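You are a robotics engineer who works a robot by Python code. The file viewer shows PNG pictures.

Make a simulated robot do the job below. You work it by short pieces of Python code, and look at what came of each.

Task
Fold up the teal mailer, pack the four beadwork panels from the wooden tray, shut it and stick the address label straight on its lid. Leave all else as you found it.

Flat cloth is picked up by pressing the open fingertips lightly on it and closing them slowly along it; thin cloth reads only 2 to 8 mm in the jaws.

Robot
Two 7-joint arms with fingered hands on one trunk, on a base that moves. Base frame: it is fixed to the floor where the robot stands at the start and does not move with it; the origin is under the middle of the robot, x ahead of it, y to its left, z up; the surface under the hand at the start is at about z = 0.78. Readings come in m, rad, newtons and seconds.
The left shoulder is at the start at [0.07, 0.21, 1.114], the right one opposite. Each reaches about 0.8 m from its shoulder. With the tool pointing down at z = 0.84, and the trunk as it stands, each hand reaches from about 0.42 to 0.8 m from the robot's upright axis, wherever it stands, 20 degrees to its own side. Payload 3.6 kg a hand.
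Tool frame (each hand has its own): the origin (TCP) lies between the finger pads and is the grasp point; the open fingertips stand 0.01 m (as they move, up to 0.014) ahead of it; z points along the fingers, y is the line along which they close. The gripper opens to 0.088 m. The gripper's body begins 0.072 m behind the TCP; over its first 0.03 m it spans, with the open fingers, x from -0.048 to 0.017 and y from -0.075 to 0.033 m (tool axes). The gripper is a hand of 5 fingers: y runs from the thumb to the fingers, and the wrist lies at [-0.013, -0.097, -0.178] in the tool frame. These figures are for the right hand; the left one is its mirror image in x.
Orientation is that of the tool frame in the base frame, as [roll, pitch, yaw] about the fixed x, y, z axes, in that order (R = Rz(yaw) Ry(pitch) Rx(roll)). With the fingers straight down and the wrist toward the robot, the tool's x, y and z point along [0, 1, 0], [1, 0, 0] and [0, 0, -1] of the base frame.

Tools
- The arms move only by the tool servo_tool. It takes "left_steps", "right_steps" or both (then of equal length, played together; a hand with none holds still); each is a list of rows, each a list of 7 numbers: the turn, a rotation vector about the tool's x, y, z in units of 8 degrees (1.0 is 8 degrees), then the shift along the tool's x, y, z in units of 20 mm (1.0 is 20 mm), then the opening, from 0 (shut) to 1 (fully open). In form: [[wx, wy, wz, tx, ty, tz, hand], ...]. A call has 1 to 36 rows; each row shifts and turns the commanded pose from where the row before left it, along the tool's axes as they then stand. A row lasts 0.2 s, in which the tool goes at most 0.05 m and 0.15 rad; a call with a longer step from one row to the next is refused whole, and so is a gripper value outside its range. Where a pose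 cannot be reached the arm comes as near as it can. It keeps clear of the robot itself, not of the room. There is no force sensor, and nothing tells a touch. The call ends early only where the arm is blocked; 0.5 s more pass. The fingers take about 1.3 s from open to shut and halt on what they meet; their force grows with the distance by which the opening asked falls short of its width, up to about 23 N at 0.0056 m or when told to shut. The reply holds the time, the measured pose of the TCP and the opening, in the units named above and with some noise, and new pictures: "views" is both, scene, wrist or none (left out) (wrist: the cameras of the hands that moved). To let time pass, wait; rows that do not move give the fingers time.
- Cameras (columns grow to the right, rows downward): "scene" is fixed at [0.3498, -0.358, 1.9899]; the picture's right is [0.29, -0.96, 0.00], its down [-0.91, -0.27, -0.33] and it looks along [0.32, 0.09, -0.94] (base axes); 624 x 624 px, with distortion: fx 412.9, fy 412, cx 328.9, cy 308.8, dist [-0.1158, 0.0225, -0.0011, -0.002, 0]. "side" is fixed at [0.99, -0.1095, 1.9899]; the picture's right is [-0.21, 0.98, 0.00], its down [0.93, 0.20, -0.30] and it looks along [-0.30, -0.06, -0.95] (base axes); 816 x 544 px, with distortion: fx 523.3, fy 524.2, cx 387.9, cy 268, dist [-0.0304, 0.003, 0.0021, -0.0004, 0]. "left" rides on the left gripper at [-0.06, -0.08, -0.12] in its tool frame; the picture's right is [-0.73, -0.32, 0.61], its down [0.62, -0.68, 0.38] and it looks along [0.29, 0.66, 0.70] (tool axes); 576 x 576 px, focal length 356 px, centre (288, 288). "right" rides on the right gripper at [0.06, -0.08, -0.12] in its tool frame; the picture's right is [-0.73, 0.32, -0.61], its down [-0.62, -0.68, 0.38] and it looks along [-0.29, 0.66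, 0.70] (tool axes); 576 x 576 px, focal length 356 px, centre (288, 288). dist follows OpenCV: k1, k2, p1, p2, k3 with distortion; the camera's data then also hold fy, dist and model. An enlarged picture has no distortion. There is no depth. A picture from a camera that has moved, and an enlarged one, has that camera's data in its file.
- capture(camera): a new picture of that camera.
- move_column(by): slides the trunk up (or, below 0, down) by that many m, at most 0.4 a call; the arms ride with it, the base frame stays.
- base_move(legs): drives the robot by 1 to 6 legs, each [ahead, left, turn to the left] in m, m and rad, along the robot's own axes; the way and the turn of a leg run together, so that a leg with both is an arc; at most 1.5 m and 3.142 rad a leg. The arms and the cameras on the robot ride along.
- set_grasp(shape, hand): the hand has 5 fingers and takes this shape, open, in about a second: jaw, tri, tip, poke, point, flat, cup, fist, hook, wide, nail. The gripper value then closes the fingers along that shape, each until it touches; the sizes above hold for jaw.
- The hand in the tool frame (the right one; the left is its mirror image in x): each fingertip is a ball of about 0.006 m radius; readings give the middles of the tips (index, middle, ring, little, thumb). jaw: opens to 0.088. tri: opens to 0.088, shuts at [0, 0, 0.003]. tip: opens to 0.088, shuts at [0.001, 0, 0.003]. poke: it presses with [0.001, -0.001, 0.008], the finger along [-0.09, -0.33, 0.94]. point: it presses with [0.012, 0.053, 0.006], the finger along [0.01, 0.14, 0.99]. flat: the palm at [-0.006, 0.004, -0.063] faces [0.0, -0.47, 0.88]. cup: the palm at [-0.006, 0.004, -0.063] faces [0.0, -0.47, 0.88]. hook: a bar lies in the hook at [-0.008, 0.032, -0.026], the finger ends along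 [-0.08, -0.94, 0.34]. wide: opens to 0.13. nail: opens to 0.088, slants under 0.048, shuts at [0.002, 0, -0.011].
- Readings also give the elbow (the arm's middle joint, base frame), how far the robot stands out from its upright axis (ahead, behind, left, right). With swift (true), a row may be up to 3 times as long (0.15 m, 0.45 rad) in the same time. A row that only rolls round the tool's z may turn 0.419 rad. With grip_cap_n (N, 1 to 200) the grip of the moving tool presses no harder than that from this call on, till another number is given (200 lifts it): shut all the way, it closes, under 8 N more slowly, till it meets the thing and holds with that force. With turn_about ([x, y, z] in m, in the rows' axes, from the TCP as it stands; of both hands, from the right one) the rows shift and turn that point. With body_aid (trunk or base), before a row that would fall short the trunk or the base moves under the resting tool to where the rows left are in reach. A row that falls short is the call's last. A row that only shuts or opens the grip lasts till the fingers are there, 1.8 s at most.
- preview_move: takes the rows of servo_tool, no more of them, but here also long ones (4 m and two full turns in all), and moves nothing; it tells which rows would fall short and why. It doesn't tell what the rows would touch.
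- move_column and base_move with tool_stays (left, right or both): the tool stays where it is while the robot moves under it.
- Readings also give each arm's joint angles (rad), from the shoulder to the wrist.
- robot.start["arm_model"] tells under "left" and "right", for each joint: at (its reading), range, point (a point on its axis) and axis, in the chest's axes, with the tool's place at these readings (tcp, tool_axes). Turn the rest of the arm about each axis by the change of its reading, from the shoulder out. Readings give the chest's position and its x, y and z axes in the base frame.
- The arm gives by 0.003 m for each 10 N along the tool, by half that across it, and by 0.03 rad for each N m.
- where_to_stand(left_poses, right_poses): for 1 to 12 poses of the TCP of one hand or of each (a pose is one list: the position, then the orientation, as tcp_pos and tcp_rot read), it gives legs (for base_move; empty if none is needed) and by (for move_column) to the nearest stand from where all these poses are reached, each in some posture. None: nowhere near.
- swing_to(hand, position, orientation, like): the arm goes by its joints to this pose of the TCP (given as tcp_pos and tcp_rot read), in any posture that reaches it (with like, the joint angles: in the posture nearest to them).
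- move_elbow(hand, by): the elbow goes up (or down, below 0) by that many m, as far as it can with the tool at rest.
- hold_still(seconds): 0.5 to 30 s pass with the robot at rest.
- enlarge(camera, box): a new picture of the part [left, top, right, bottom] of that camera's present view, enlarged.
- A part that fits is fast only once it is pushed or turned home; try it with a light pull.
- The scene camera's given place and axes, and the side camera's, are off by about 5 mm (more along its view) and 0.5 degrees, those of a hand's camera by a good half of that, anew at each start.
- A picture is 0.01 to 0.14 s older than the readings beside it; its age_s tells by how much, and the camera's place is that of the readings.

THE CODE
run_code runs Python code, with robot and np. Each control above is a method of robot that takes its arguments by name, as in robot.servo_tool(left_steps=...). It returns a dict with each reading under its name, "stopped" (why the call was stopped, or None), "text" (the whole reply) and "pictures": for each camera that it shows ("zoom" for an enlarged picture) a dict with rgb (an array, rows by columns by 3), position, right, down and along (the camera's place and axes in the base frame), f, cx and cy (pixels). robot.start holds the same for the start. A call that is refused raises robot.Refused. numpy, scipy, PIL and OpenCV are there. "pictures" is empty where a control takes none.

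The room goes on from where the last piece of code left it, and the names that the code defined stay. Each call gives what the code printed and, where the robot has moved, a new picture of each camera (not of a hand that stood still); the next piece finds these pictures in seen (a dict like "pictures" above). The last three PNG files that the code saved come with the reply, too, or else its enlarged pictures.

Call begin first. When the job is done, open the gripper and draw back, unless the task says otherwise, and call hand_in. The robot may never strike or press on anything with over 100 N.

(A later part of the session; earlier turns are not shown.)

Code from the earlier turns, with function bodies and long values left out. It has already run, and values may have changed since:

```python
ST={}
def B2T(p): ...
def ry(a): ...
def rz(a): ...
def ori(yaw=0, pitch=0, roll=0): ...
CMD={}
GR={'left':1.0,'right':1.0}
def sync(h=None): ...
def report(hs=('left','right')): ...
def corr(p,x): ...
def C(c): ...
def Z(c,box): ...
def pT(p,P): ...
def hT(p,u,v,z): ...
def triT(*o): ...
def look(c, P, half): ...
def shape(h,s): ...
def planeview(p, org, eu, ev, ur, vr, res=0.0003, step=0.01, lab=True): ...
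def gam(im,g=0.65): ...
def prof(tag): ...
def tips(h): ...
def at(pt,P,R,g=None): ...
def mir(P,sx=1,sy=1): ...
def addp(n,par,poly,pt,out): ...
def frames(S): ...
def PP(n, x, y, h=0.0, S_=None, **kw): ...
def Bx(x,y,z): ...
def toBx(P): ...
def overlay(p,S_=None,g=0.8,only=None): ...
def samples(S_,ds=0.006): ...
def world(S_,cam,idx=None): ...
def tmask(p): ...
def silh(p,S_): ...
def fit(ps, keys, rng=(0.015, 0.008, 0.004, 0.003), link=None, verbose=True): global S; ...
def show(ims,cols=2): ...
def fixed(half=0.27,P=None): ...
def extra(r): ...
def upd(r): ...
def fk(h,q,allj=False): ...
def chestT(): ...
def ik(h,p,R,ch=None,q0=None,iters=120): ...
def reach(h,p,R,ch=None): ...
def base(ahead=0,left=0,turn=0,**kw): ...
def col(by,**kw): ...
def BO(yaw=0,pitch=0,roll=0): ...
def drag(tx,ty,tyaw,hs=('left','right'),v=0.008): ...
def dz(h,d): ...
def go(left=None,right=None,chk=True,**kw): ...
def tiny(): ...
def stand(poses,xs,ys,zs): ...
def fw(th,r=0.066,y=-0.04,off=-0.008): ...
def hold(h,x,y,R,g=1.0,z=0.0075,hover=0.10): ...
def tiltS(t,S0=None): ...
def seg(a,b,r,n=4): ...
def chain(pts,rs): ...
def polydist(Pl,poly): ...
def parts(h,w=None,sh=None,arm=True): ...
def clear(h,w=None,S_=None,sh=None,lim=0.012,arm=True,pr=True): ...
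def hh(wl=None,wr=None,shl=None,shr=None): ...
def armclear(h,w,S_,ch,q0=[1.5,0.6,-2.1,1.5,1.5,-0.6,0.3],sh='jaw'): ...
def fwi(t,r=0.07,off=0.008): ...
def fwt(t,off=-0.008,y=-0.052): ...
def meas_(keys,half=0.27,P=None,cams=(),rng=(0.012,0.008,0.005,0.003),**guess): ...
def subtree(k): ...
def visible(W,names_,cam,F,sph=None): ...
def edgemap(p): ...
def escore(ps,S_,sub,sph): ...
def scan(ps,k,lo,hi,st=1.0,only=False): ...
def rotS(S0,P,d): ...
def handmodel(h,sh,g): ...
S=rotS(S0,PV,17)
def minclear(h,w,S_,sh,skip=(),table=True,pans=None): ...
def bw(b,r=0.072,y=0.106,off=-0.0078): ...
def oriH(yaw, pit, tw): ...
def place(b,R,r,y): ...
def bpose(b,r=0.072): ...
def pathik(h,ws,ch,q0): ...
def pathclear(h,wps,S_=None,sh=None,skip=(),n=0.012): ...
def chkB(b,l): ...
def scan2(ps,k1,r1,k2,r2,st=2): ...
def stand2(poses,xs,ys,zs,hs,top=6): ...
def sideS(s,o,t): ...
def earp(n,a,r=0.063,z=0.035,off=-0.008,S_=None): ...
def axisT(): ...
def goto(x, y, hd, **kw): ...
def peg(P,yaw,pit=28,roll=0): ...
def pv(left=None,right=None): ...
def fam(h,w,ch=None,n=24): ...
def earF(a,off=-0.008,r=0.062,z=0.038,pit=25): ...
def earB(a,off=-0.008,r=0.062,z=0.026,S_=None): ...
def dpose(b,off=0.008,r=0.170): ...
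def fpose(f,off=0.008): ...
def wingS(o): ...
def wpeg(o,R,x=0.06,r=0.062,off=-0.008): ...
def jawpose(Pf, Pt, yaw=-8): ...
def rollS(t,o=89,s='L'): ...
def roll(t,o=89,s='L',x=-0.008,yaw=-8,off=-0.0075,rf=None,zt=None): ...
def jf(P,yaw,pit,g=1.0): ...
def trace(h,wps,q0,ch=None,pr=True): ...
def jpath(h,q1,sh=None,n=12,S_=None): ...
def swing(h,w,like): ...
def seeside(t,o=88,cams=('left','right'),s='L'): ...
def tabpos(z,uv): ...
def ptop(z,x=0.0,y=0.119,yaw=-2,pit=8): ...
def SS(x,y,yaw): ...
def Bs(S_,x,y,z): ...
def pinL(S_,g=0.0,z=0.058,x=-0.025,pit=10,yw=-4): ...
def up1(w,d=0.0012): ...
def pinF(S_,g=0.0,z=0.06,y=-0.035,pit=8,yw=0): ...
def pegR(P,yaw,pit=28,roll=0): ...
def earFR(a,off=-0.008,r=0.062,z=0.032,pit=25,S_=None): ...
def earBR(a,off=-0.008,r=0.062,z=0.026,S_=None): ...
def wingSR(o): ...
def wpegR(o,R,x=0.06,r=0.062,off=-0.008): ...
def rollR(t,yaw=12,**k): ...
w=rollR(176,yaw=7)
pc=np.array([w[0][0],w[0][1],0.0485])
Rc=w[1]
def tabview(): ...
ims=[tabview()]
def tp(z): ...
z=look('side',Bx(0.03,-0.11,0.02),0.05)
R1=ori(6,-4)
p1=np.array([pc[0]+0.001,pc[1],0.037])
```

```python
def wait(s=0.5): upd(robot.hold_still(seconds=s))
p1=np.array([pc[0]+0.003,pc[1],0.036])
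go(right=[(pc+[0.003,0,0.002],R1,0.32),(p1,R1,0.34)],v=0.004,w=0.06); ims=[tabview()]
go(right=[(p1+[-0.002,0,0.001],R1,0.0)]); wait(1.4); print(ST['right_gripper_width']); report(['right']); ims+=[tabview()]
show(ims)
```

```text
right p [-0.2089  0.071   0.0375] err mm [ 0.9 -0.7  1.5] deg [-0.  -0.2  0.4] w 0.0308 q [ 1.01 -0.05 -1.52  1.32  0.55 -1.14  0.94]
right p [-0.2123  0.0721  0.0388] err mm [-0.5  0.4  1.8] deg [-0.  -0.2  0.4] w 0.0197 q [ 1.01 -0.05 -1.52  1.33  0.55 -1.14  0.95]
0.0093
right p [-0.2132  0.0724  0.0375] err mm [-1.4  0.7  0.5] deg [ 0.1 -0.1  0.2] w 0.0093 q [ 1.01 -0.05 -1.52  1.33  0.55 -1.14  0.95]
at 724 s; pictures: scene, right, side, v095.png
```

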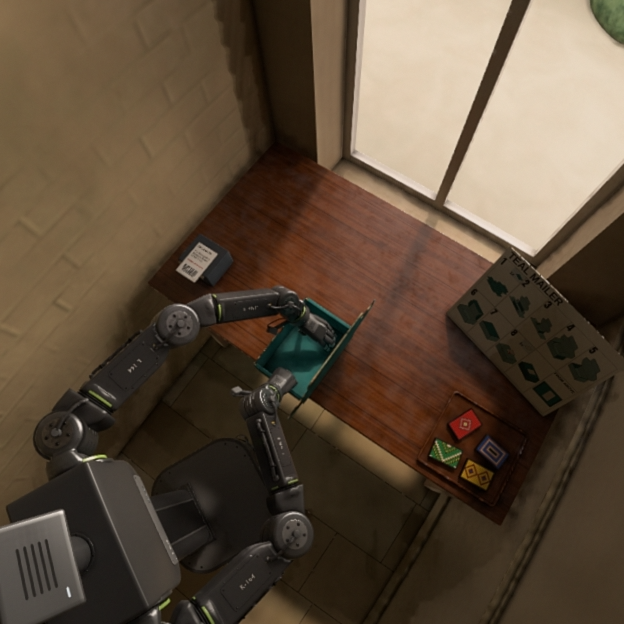

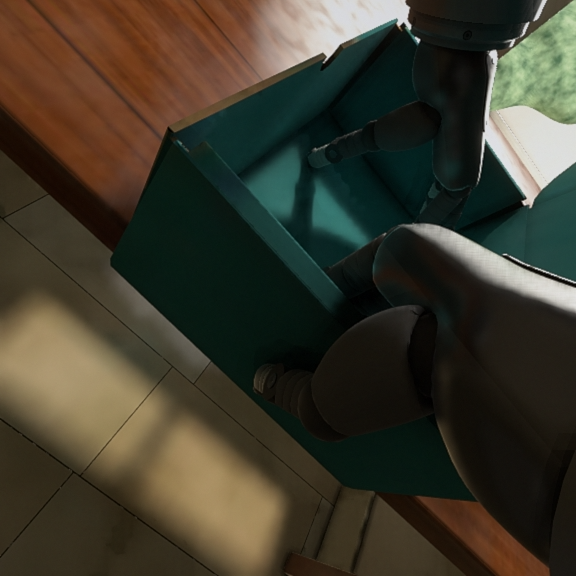

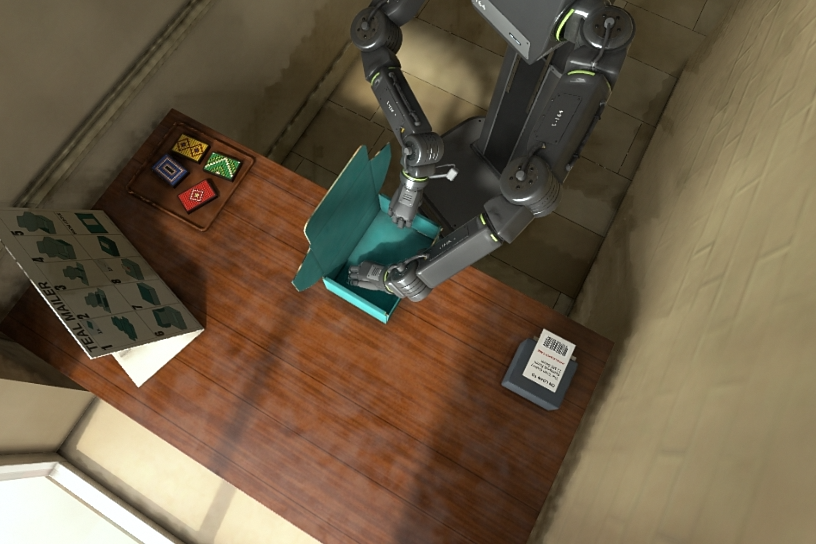

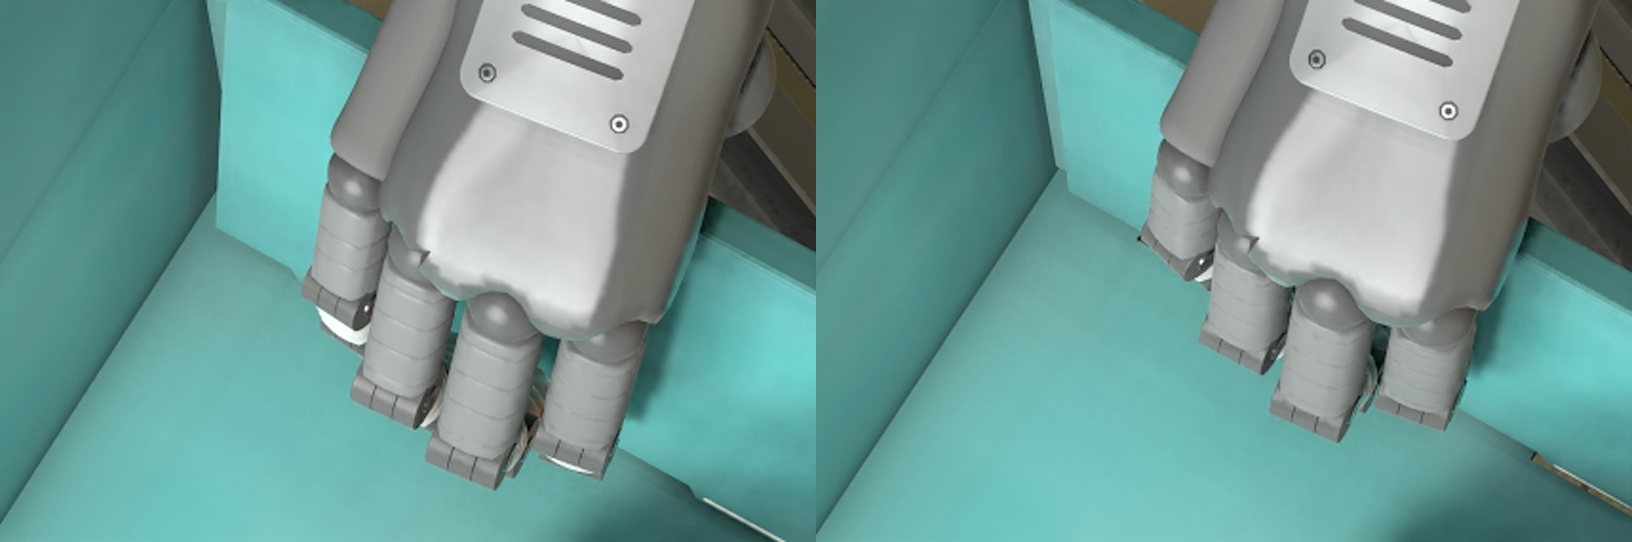

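```python
S.update(rollS(180,90,'R'))
go(right=[(p1+[-0.003,0,-0.002],ry(5)@R1,0.0)],w=0.03); wait(); print(ST['right_gripper_width'])
go(right=[(None,None,0.2)]); go(right=[(p1+[0,0,0.002],R1,0.4)]); ims=[tabview()]
go(right=[(CMD['right'][0]+[0,0,0.015],ori(6,2),0.55),(CMD['right'][0]+[-0.003,0,0.08],),(CMD['right'][0]+[-0.04,0.0,0.10],ori(8,8))],v=0.012)
ps=meas_(['x','y','yaw'],0.3,Bx(0.0,-0.03,0.04),rng=(0.006,0.004,0.003))
def tabview2(): return gam(look('side',Bx(0.0,-0.115,0.01),0.05)['rgb'],0.7)
ims+=[tabview2()]
def ptopR(z,x=0.0,y=0.114,yaw=2,pit=8): return at((-0.009,0.0063,0.003),Bx(x,-y,z+0.006),rz(S['yaw']+90)@ori(yaw,pit),0.0)
go(right=[ptopR(0.12),ptopR(0.097)],v=0.015); wait(0.8); sync('right'); go(right=[ptopR(0.097)]); print(np.round([toBx(t) for t in tips('right')],4))
show(ims)
```

```text
right p [-0.2121  0.072   0.0364] err mm [0.8 0.3 2.4] deg [-0.1 -0.4  0.2] w 0.009 q [ 1.04 -0.08 -1.52  1.26  0.66 -1.16  0.9 ]
0.0085
right p [-0.212   0.0716  0.0358] err mm [ 0.8 -0.1  1.8] deg [-0.2 -0.3  0. ] w 0.017 q [ 1.04 -0.08 -1.52  1.26  0.67 -1.16  0.9 ]
right p [-0.2084  0.0724  0.0398] err mm [1.4 0.7 1.8] deg [0.1 0.1 0. ] w 0.0343 q [ 1.03 -0.05 -1.54  1.32  0.57 -1.13  0.97]
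right p [-0.2495  0.0723  0.1396] err mm [0.3 0.5 1.6] deg [ 0.  -0.1  0.2] w 0.0468 q [ 1.18  0.11 -1.57  1.82  0.46 -1.3   1.2 ]
{'x': -0.0916, 'y': 0.0668, 'yaw': -91.8} n 672 med mm 1.28
right p [-0.2115  0.0798  0.1059] err mm [0.7 0.4 0.8] deg [-0.3 -0.3  0.1] w 0.0015 q [ 1.12 -0.01 -1.58  1.59  0.38 -1.29  1.26]
right p [-0.2119  0.0796  0.1058] err mm [0.3 0.2 0.7] deg [0.2 0.1 0.2] w 0.0 q [ 1.12 -0.   -1.57  1.59  0.38 -1.28  1.26]
[[-0.014  -0.1204  0.1027]
 [-0.0008 -0.116   0.1036]
 [ 0.0145 -0.117   0.1059]
 [ 0.0274 -0.117   0.1168]
 [-0.0076 -0.1173  0.1057]]
at 734 s; pictures: scene, right, side, v096.png
```

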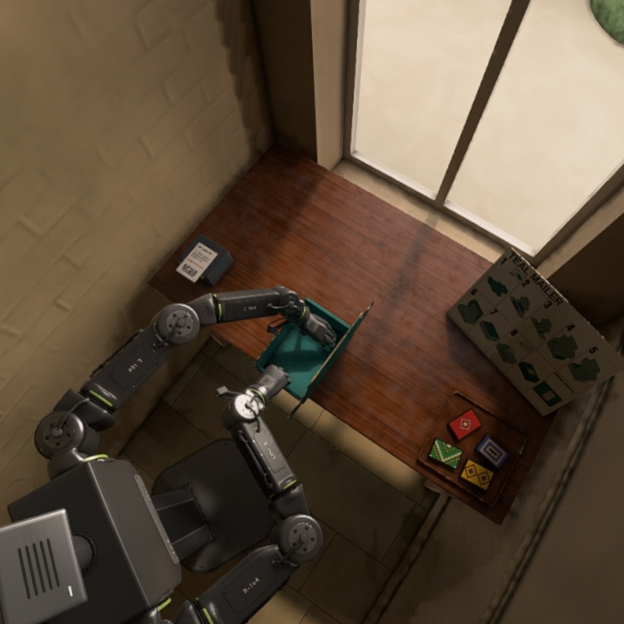

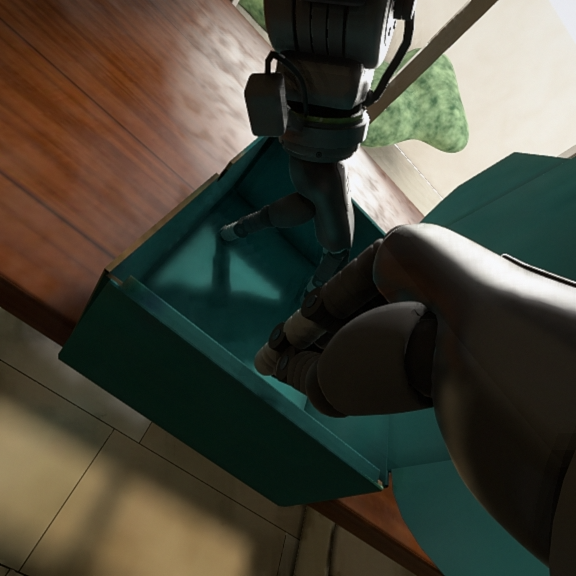

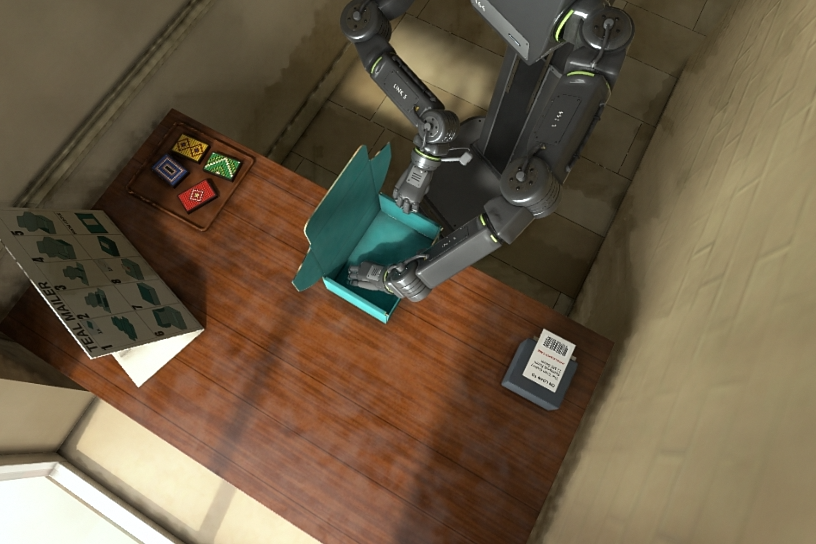

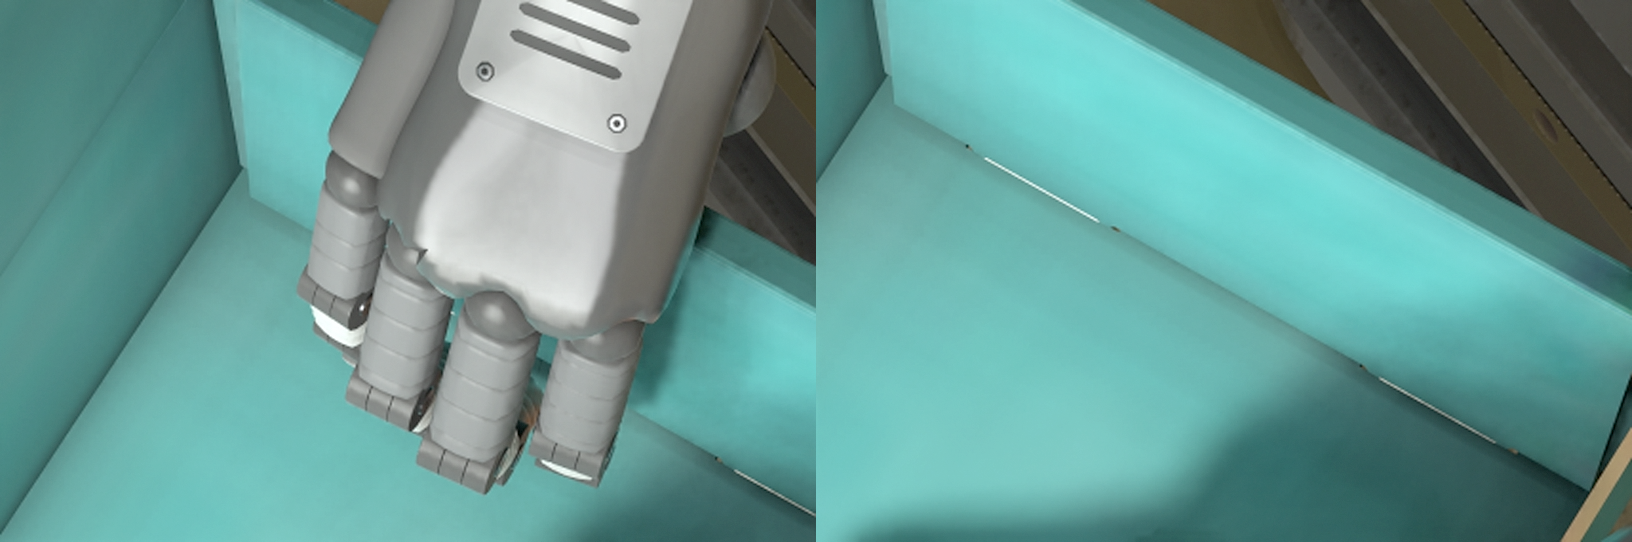

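```python
for zz in (0.088,0.084,0.080,0.077):
    go(right=[ptopR(zz,y=0.1155)],v=0.002); print(np.round(toBx(tips('right')[1]),4),np.round(toBx(tips('right')[0]),4))
ims=[tabview2()]
go(right=[ptopR(0.097,y=0.1155)],v=0.004); wait(1.0); ims+=[tabview2()]
show(ims)
```

```text
right p [-0.2134  0.0798  0.0973] err mm [0.3 0.4 1.2] deg [0.1 0.1 0.2] w 0.0 q [ 1.12 -0.   -1.6   1.58  0.37 -1.26  1.28]
[-0.001  -0.1175  0.0951] [-0.0142 -0.1219  0.0942]
right p [-0.2133  0.079   0.0969] err mm [ 0.4 -0.4  4.8] deg [ 0.1 -0.1  0.2] w 0.0 q [ 1.12 -0.   -1.6   1.58  0.37 -1.26  1.28]
[ 0.0002 -0.1178  0.0939] [-0.0134 -0.1218  0.0938]
right p [-0.2128  0.0796  0.0956] err mm [0.9 0.1 7.5] deg [ 0.1 -0.3  0.2] w 0.0 q [ 1.11 -0.01 -1.6   1.57  0.36 -1.25  1.28]
[-0.0017 -0.1171  0.0946] [-0.014  -0.1213  0.0925]
right p [-0.2114  0.0806  0.0945] err mm [2.3 1.1 9.4] deg [ 0.1 -0.5  0.3] w 0.0 q [ 1.11 -0.01 -1.6   1.57  0.36 -1.25  1.28]
[-0.0027 -0.1157  0.0935] [-0.0148 -0.1199  0.0927]
right p [-0.2127  0.0784  0.1049] err mm [ 1.  -1.1 -0.2] deg [ 0.2 -0.1  0.1] w 0.0 q [ 1.12 -0.   -1.58  1.59  0.38 -1.28  1.27]
at 740 s; pictures: scene, side, v097.png
```

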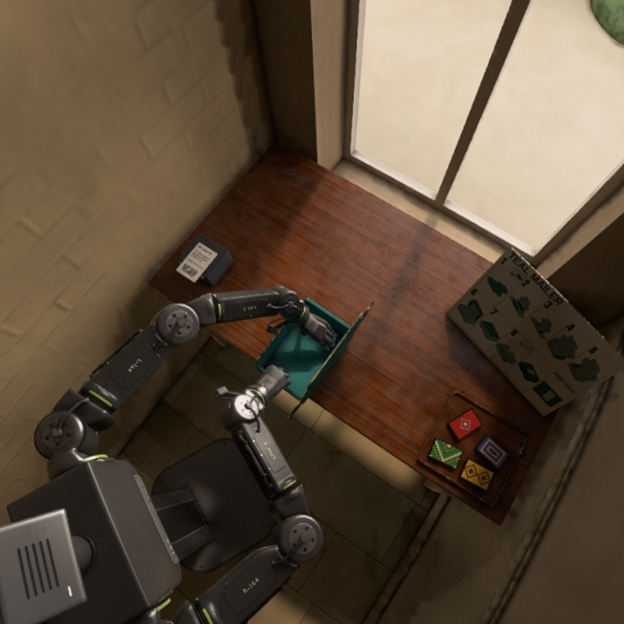

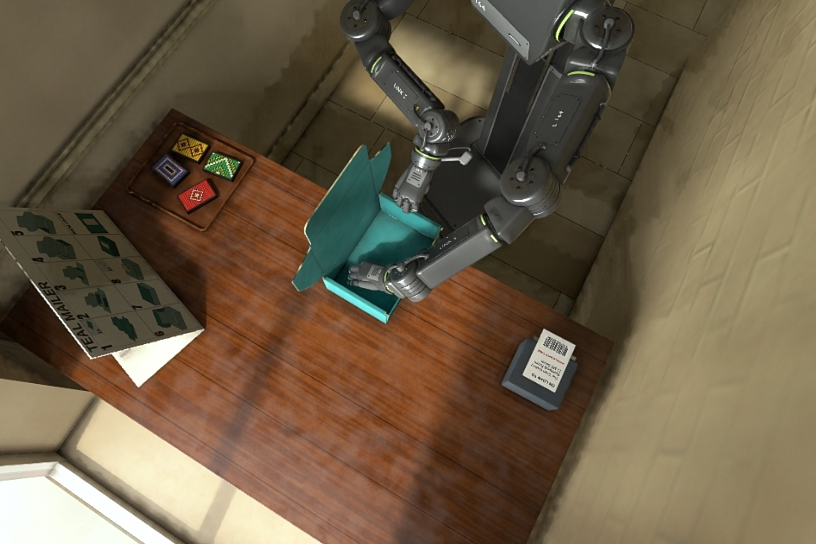

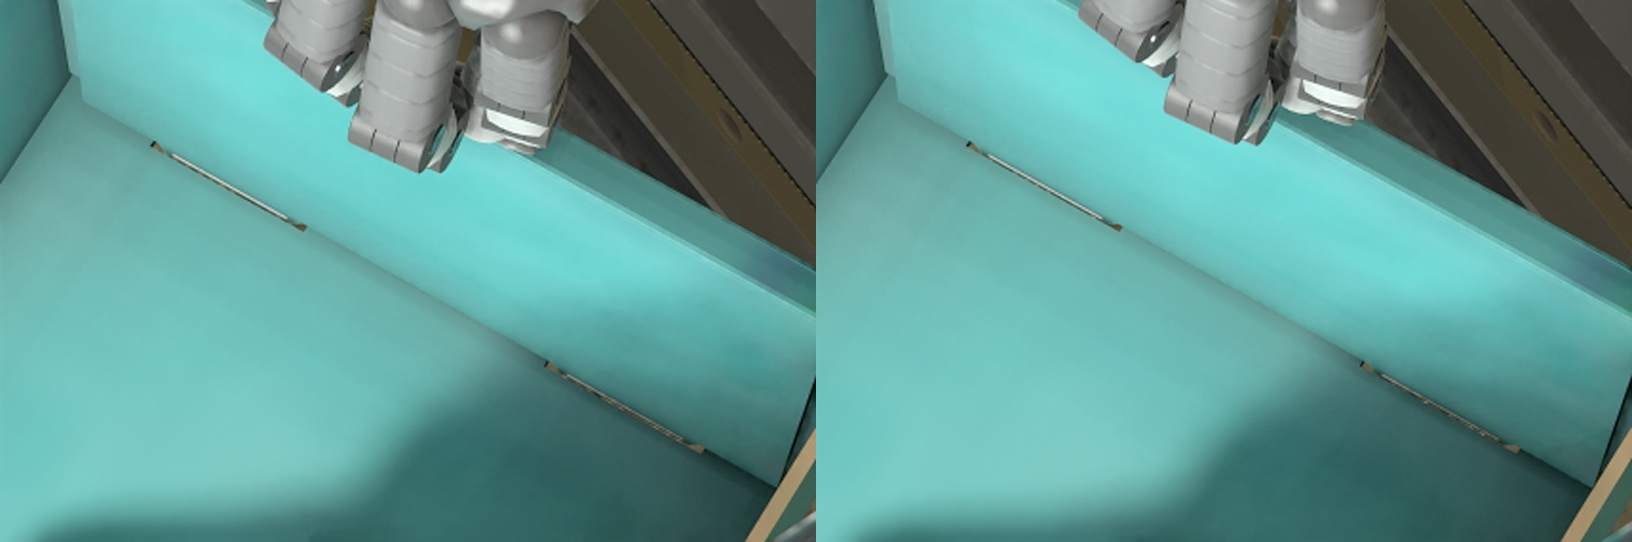

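```python
go(right=[ptopR(0.13,y=0.12,yaw=10,pit=10)],v=0.015)
go(left=[dz('left',0.009)],v=0.002,quiet=True)
wp=[dz('left',0.03),(CMD['left'][0]+[-0.003,0.012,0.125],None,0.7),((-0.13,0.2,0.19),ori(-60,0)),((-0.22,0.27,0.2),ori(-35,12))]
pathclear('left',wp,skip=[(k,n) for k in parts('left') for n in ('base','table')])
go(left=wp,v=0.025)
goto(-0.675,0.06,-10,tool_stays='both'); sync(); report(); print(B2T(ST['right_elbow']),B2T(ST['left_elbow']))
ps=meas_(['x','y','yaw'],0.3,Bx(0.0,0,0.04)); scan([ps[1],C('left')],'F',80,94); scan([ps[0],C('left')],'B',80,93)
show([overlay(p) for p in ps])
```

```text
right p [-0.2195  0.0787  0.1378] err mm [-0.1  0.1 -0.1] deg [0.3 0.3 0.1] w 0.0 q [ 1.17  0.07 -1.55  1.7   0.44 -1.23  1.16]
left min clear 20.7 mm th F at 1 / 34
PREVIEW: ['left hand would fall short: row 10, 11, 12 (row 10: joint 6, 7 at its end (1 is at the shoulder); short by 0.019 m and 0.087 rad; another posture of the arm reaches the last pose; with body_aid the robot looks for a place from which the rows are in reach)']
Traceback (most recent call last):
  File "code151", line 5, in <module>
    go(left=wp,v=0.025)
    ~~^^^^^^^^^^^^^^^^^
  File "code28", line 13, in go
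    print('PREVIEW:',[l for l in t.split('\n') if 'fingertips at' not in l]); raise Stop()
                                                                              ^^^^^^^^^^^^
Stop
at 743 s; pictures: scene, right, side
```

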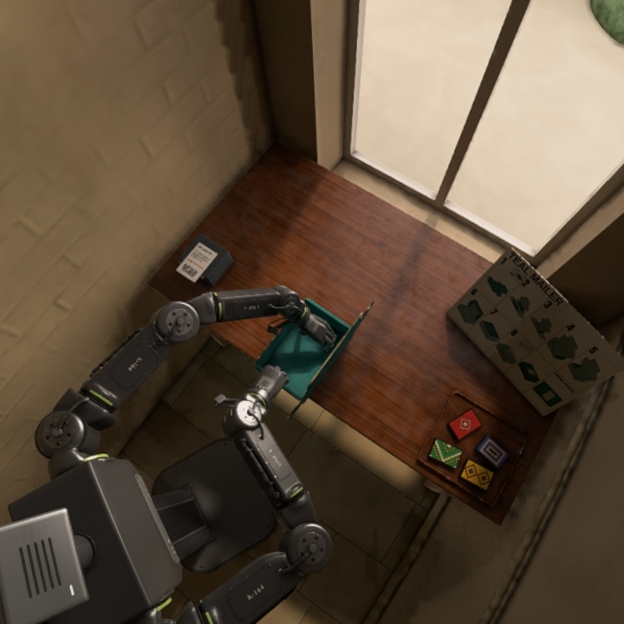

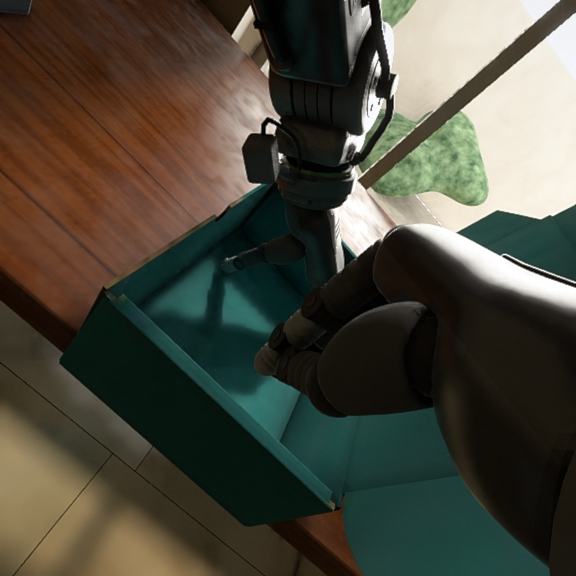

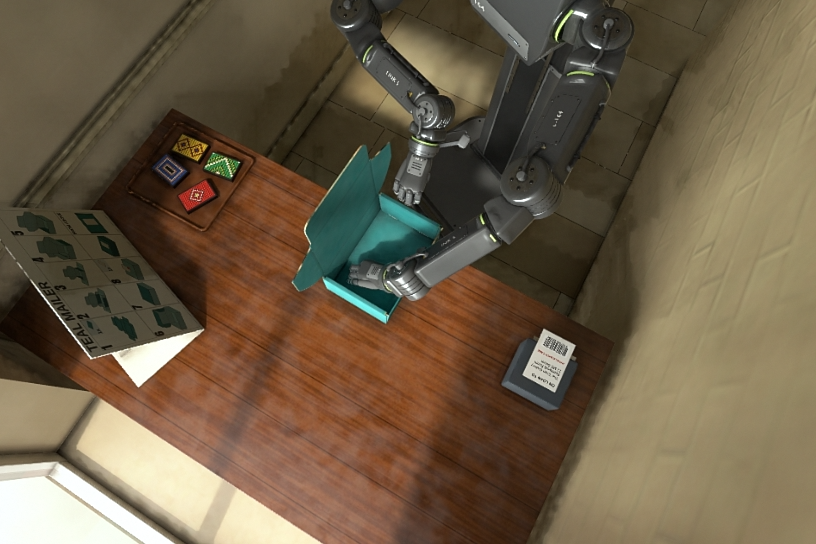

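```python
wp=[dz('left',0.03),(CMD['left'][0]+[-0.003,0.012,0.125],None,0.7),((-0.11,0.22,0.20),ori(-80,5))]
go(left=wp,v=0.025)
park=(np.array([-0.21,0.28,0.21]),ori(-40,15))
for q0 in ([1.68,1.74,-1.9,2.38,1.12,-0.61,0.37],[1.7,1.5,-2.1,2.2,-0.2,0.4,1.6]):
    q,e,m,el=ik('left',park[0],park[1],None,q0); print(np.round(q,2),round(e,3),round(m,2),el); jpath('left',q)
tiny()
```

```text
left p [-0.1138  0.2202  0.1991] err mm [-3.8  0.2 -0.9] deg [ 0.  -0.2  0. ] w 0.0631 q [ 1.9   1.34 -2.12  1.68 -0.94  0.8   2.2 ]
[ 1.28  1.92 -1.58  2.39  1.   -0.44  0.52] 0.0 0.13 [-0.5011  0.5843  0.4387]
[-0.115  0.222  0.2  ] [-0.128  0.187  0.268] [-0.127  0.2    0.27 ] [-0.21  0.28  0.21] (np.float64(0.11219926884065473), np.str_('f0'), 'F')
[ 2.82  2.5  -2.47  2.39 -2.06  1.35  3.  ] 0.006 0.0 [-0.5228  0.4841  0.1866]
[-0.115  0.222  0.2  ] [-0.173  0.326  0.207] [-0.184  0.33   0.203] [-0.21   0.281  0.21 ] (np.float64(0.11219926884065473), np.str_('f0'), 'F')
at 747 s; pictures: scene, left, side, t098.png
```

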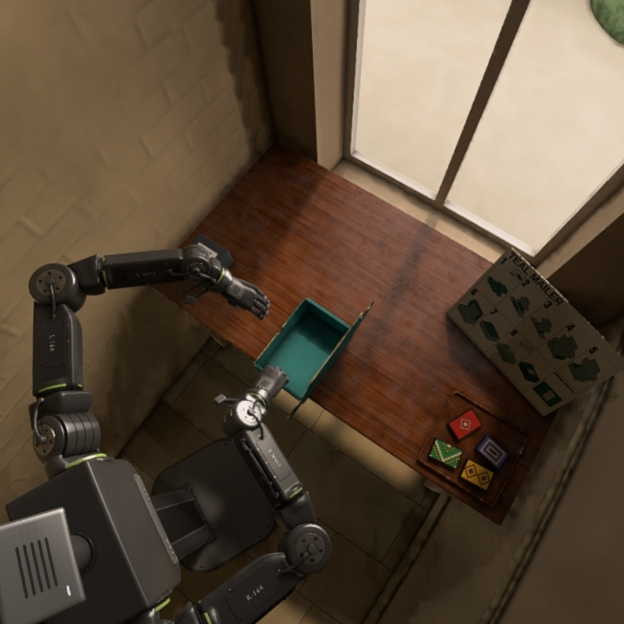

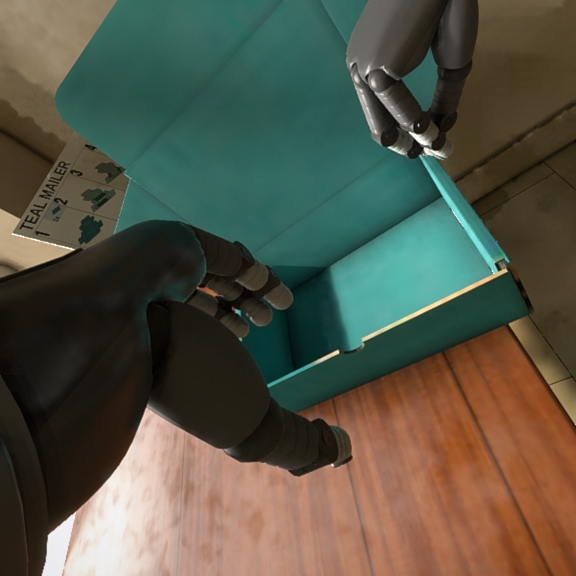

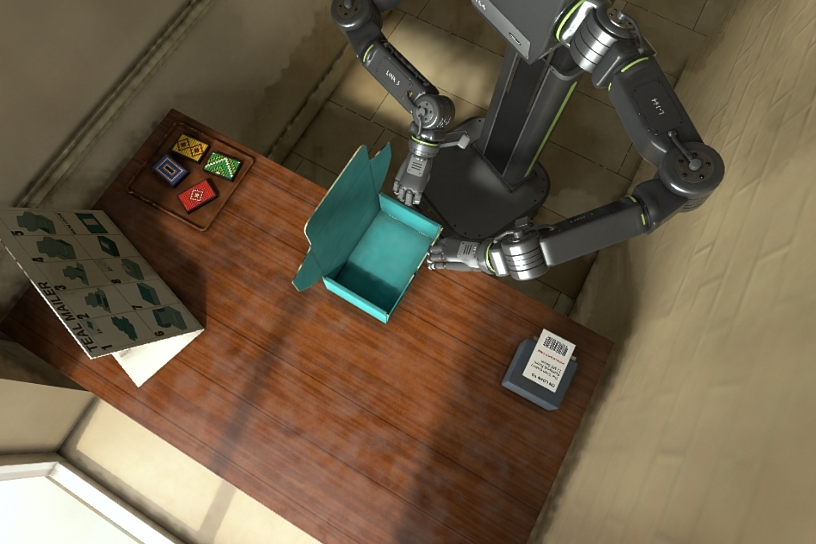

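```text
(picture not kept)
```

```python
goto(-0.675,0.05,-8,tool_stays='both'); sync(); report(); print(B2T(ST['right_elbow']),B2T(ST['left_elbow']))
park=(np.array([-0.19,0.25,0.22]),ori(-35,15))
q,e,m,el=ik('left',park[0],park[1],None,[1.68,1.5,-1.9,2.3,1.12,-0.61,0.37]); print(np.round(q,2),round(e,3),round(m,2),el); jpath('left',q); qp=q
def jelbow(h,q1,n=9):
    q0=np.array(ST[h+'_joint angles']); cp,cR=chestT(); E=np.array([cp+cR@fk(h,q0+(np.array(q1)-q0)*s,True)[2][3] for s in np.linspace(0,1,n)]); print('elbow y range',np.round([E[:,1].min(),E[:,1].max()],2))
jelbow('left',q)
ps=meas_(['x','y','yaw'],0.3,Bx(0.0,0,0.04)); scan([ps[1],C('left')],'F',80,94); scan([ps[0],C('left')],'B',80,93)
show([overlay(p) for p in ps])
```

```text
[] None chest [-0.6708  0.0527  0.4153]
axis (array([-0.6724,  0.0511]), np.float64(-8.021409131831525))
left p [-0.114   0.2218  0.2013] err mm [0. 0. 0.] deg [0. 0. 0.] w 0.0631 q [ 1.83  1.05 -2.07  1.59 -0.78  0.84  2.04]
right p [-0.2191  0.0786  0.1368] err mm [0. 0. 0.] deg [0. 0. 0.] w 0.0 q [ 1.4   0.2  -1.81  1.98  0.47 -1.42  1.69]
[-0.3441 -0.2409  0.3577] [-0.3687  0.4754  0.4433]
[ 1.34  1.55 -1.52  2.31  1.02 -0.6   0.54] 0.0 0.2 [-0.4974  0.5498  0.4081]
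[-0.116  0.222  0.203] [-0.099  0.173  0.285] [-0.098  0.185  0.287] [-0.19  0.25  0.22] (np.float64(0.11457180442539669), np.str_('f0'), 'F')
elbow y range [0.48 0.55]
{'x': -0.0914, 'y': 0.0671, 'yaw': -91.8} n 702 med mm 1.24
F=87.0(0.27/0.22) B=86.0(0.23/0.13)
at 750 s; pictures: scene, side, v099.png
```

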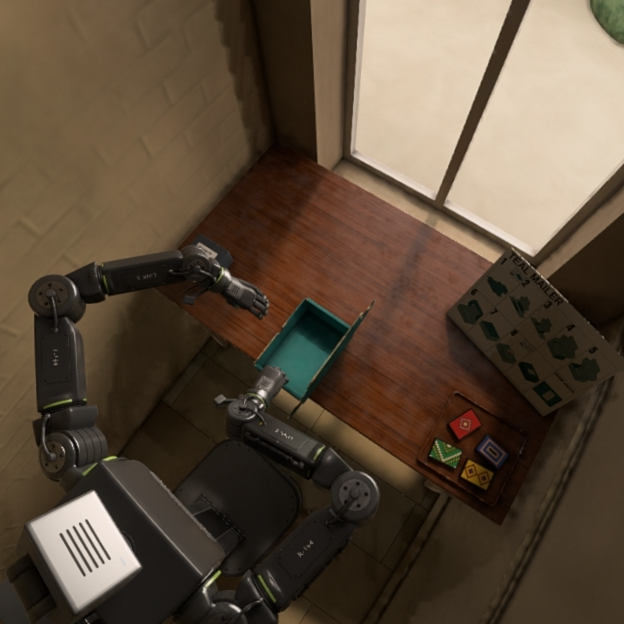

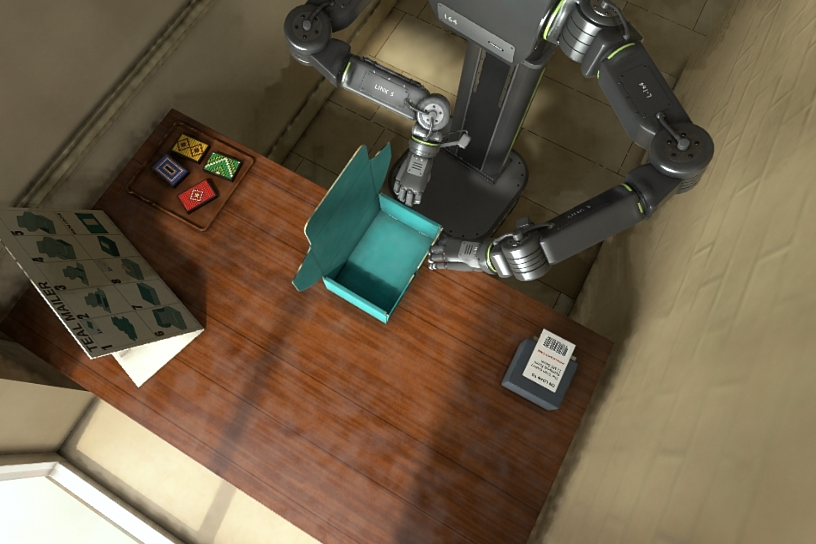

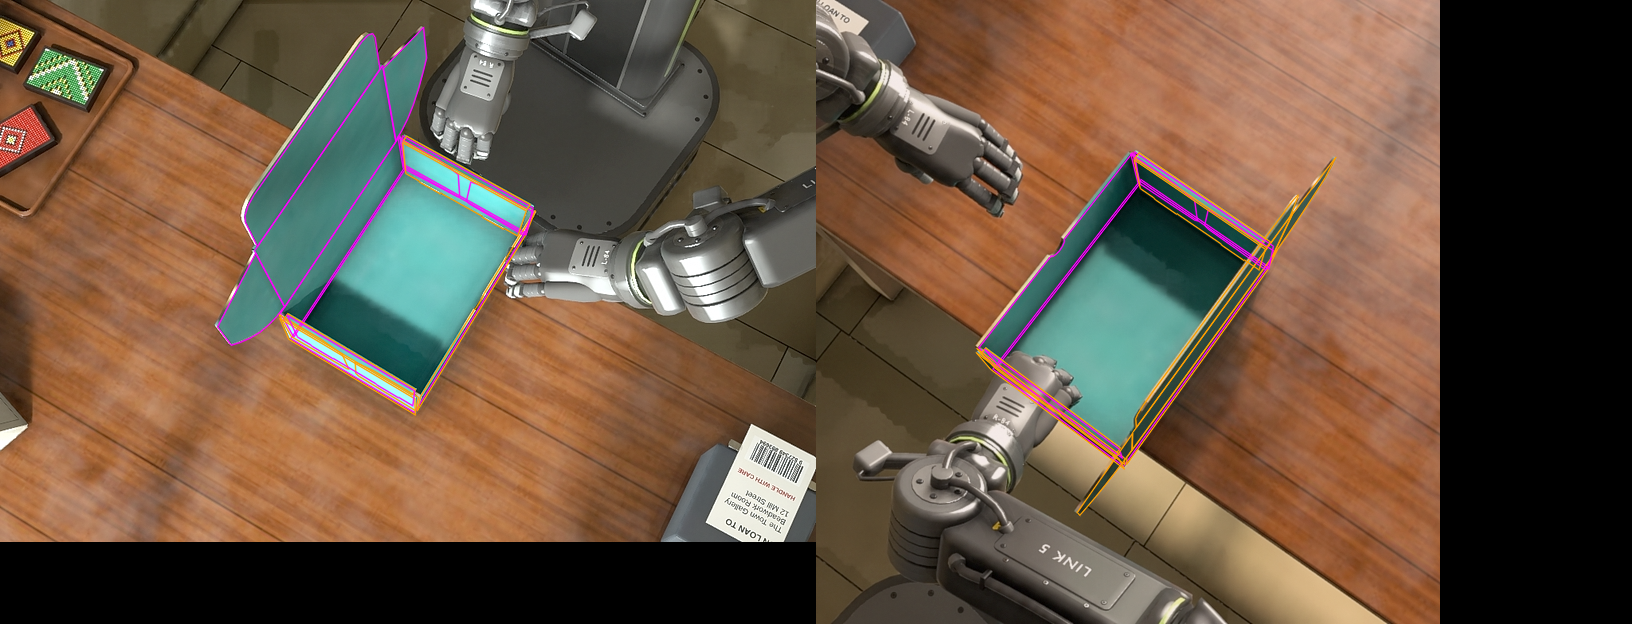

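```python
swing('left',park,qp)
def pinR(S_,g=0.0,z=0.058,x=-0.025,pit=10,yw=4): return (Bs(S_,x,-0.121,z),rz(S_['yaw'])@ori(90+yw,pit),g)
P1=[SS(S['x'],S['y'],S['yaw']),SS(-0.085,0.045,-68),SS(-0.085,0.02,-45),SS(-0.09,0.005,-22),SS(-0.098,-0.008,0),SS(-0.10,-0.008,5)]
w=pinR(P1[0],0.45)
wp=[(w[0]+[-0.002,0,0.055],w[1],0.45),w]
if pv(right=wp+[pinR(s) for s in P1]):
    go(right=[(None,None,0.45)]); go(right=wp,v=0.012); sync('right'); go(right=[w])
    go(right=[(None,None,0.0)],grip_cap_n=14); wait(0.8); print(ST['right_gripper_width'])
    go(right=[up1(pinR(s)) for s in P1],v=0.012,w=0.06)
    S.update(x=-0.088,y=-0.01,yaw=-2)
    ps=meas_(['x','y','yaw'],0.3,Bx(0.0,0,0.06),rng=(0.025,0.012,0.008,0.005,0.003))
    show([overlay(p) for p in ps])
```

```text
[] None
left p [-0.1893  0.2504  0.22  ] err mm [0. 0. 0.] deg [0. 0. 0.] w 0.0631 q [ 1.67  1.56 -1.85  2.32  1.02 -0.6   0.55]
17 rows: every row is in reach
right p [-0.2192  0.0785  0.1366] err mm [-0.1 -0.1 -0.2] deg [0. 0. 0.] w 0.0375 q [ 1.4   0.2  -1.81  1.98  0.48 -1.41  1.68]
right p [-0.2118  0.0965  0.0583] err mm [-0.3  0.7  0.3] deg [-0.   0.2 -0.1] w 0.0376 q [ 1.43 -0.01 -2.08  1.74  0.48 -1.33  1.98]
right p [-0.2109  0.0959  0.0569] err mm [ 0.7  0.  -1.1] deg [-0.2 -0.6 -0.1] w 0.0376 q [ 1.43 -0.01 -2.08  1.75  0.46 -1.34  1.99]
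right p [-0.2112  0.0957  0.057 ] err mm [ 0.3 -0.2 -1. ] deg [-0.2 -0.5 -0.1] w 0.0033 q [ 1.43 -0.01 -2.08  1.75  0.46 -1.34  1.99]
0.0033
right p [-0.1133 -0.1324  0.0614] err mm [ 1.  -1.6  2.2] deg [-0.2 -0.1 -0. ] w 0.0031 q [ 1.39  0.24 -2.18  0.56 -0.21  1.28  1.17]
{'x': -0.0868, 'y': -0.0134, 'yaw': -0.5} n 629 med mm 1.20
at 766 s; pictures: scene, right, left, side, v100.png
```

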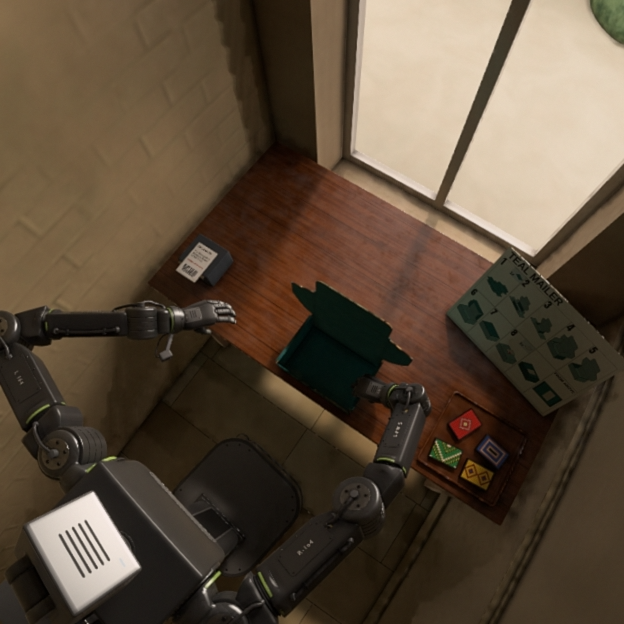

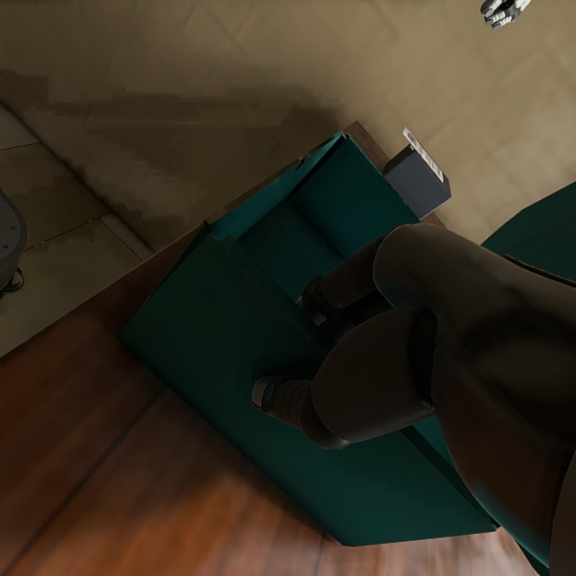

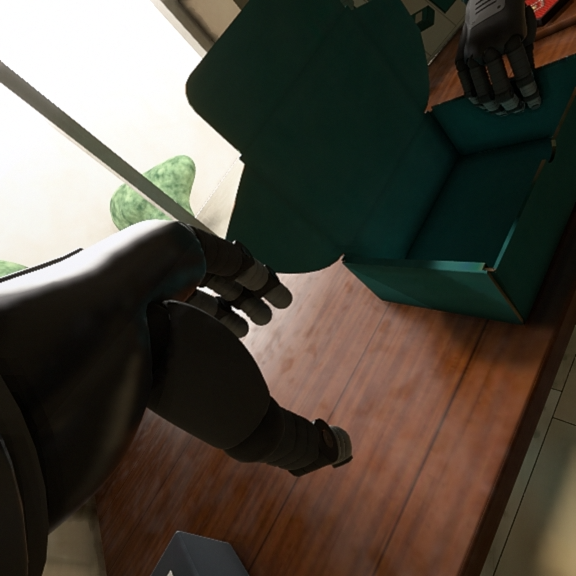

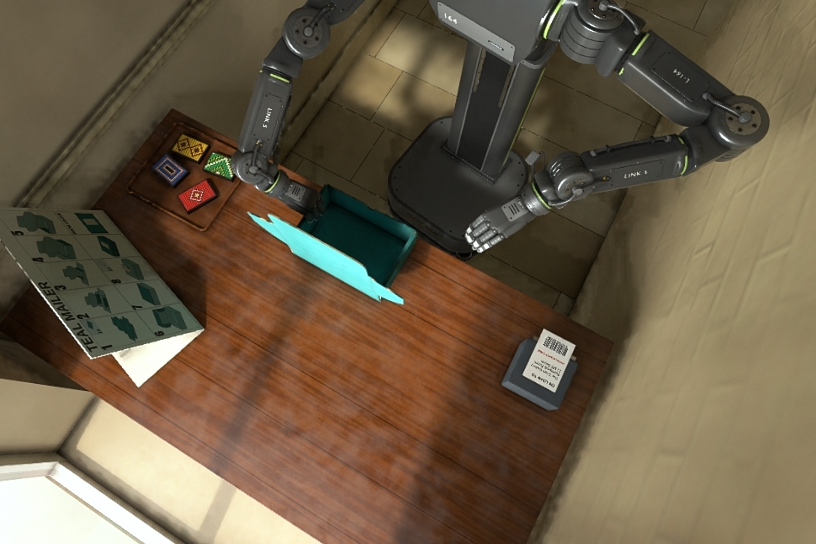

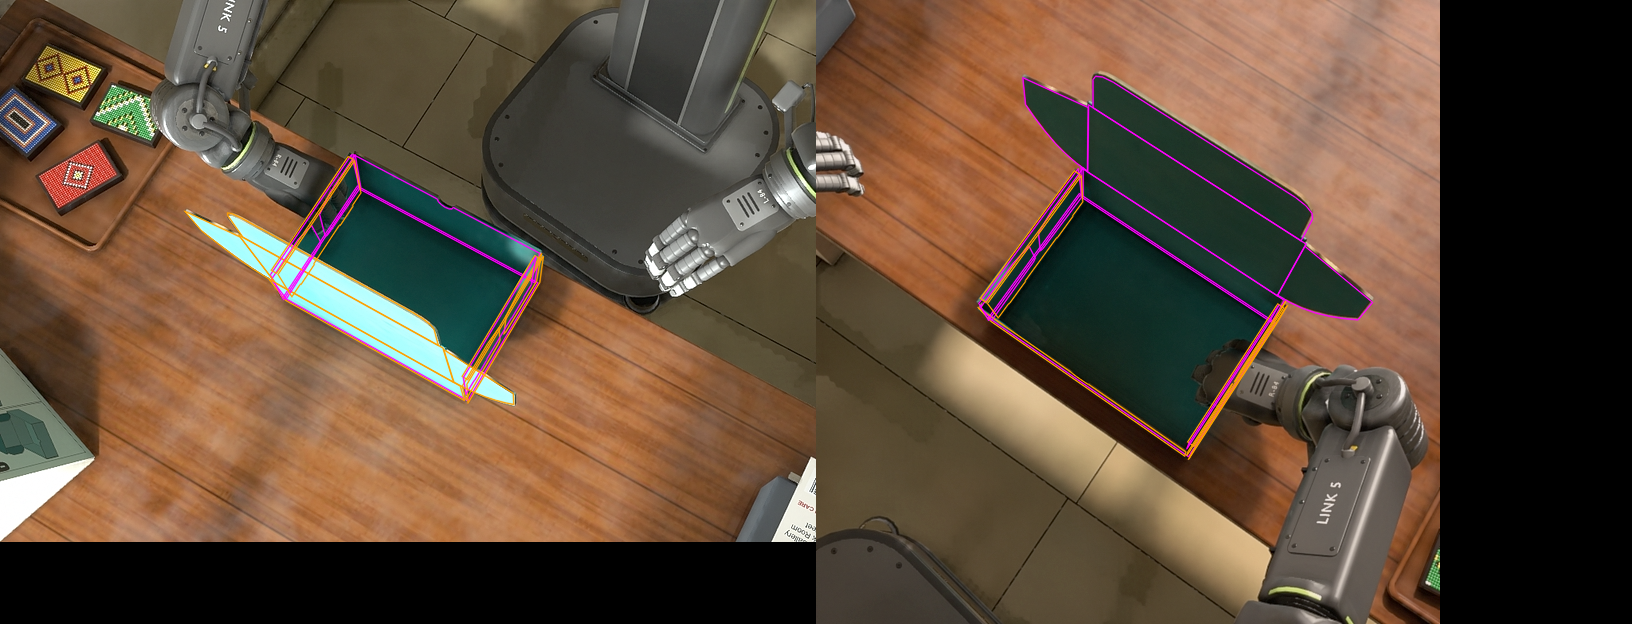

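```python
go(right=[(None,None,0.45)],grip_cap_n=200); go(right=[dz('right',0.075),((-0.17,-0.13,0.16),ori(50,10))],v=0.02)
Pt=np.array([-0.07,-0.49,0.02])
zs=look('side',Pt,0.125); zc=look('scene',Pt,0.135)
show([gam(zs['rgb'],0.75),gam(zc['rgb'],0.75)])
print(zs['rgb'].shape,zc['rgb'].shape)
```

```text
right p [-0.1133 -0.1326  0.0616] err mm [ 1.1 -1.8  2.4] deg [-0.2 -0.1 -0. ] w 0.0391 q [ 1.39  0.24 -2.18  0.56 -0.21  1.27  1.17]
right p [-0.1688 -0.1301  0.1623] err mm [ 1.2 -0.1  2.3] deg [-0.  -0.4  0.1] w 0.0391 q [ 2.05  0.66 -2.54  1.86 -0.25  0.08  2.  ]
(542, 816, 3) (624, 624, 3)
at 771 s; pictures: scene, right, side, v101.png
```

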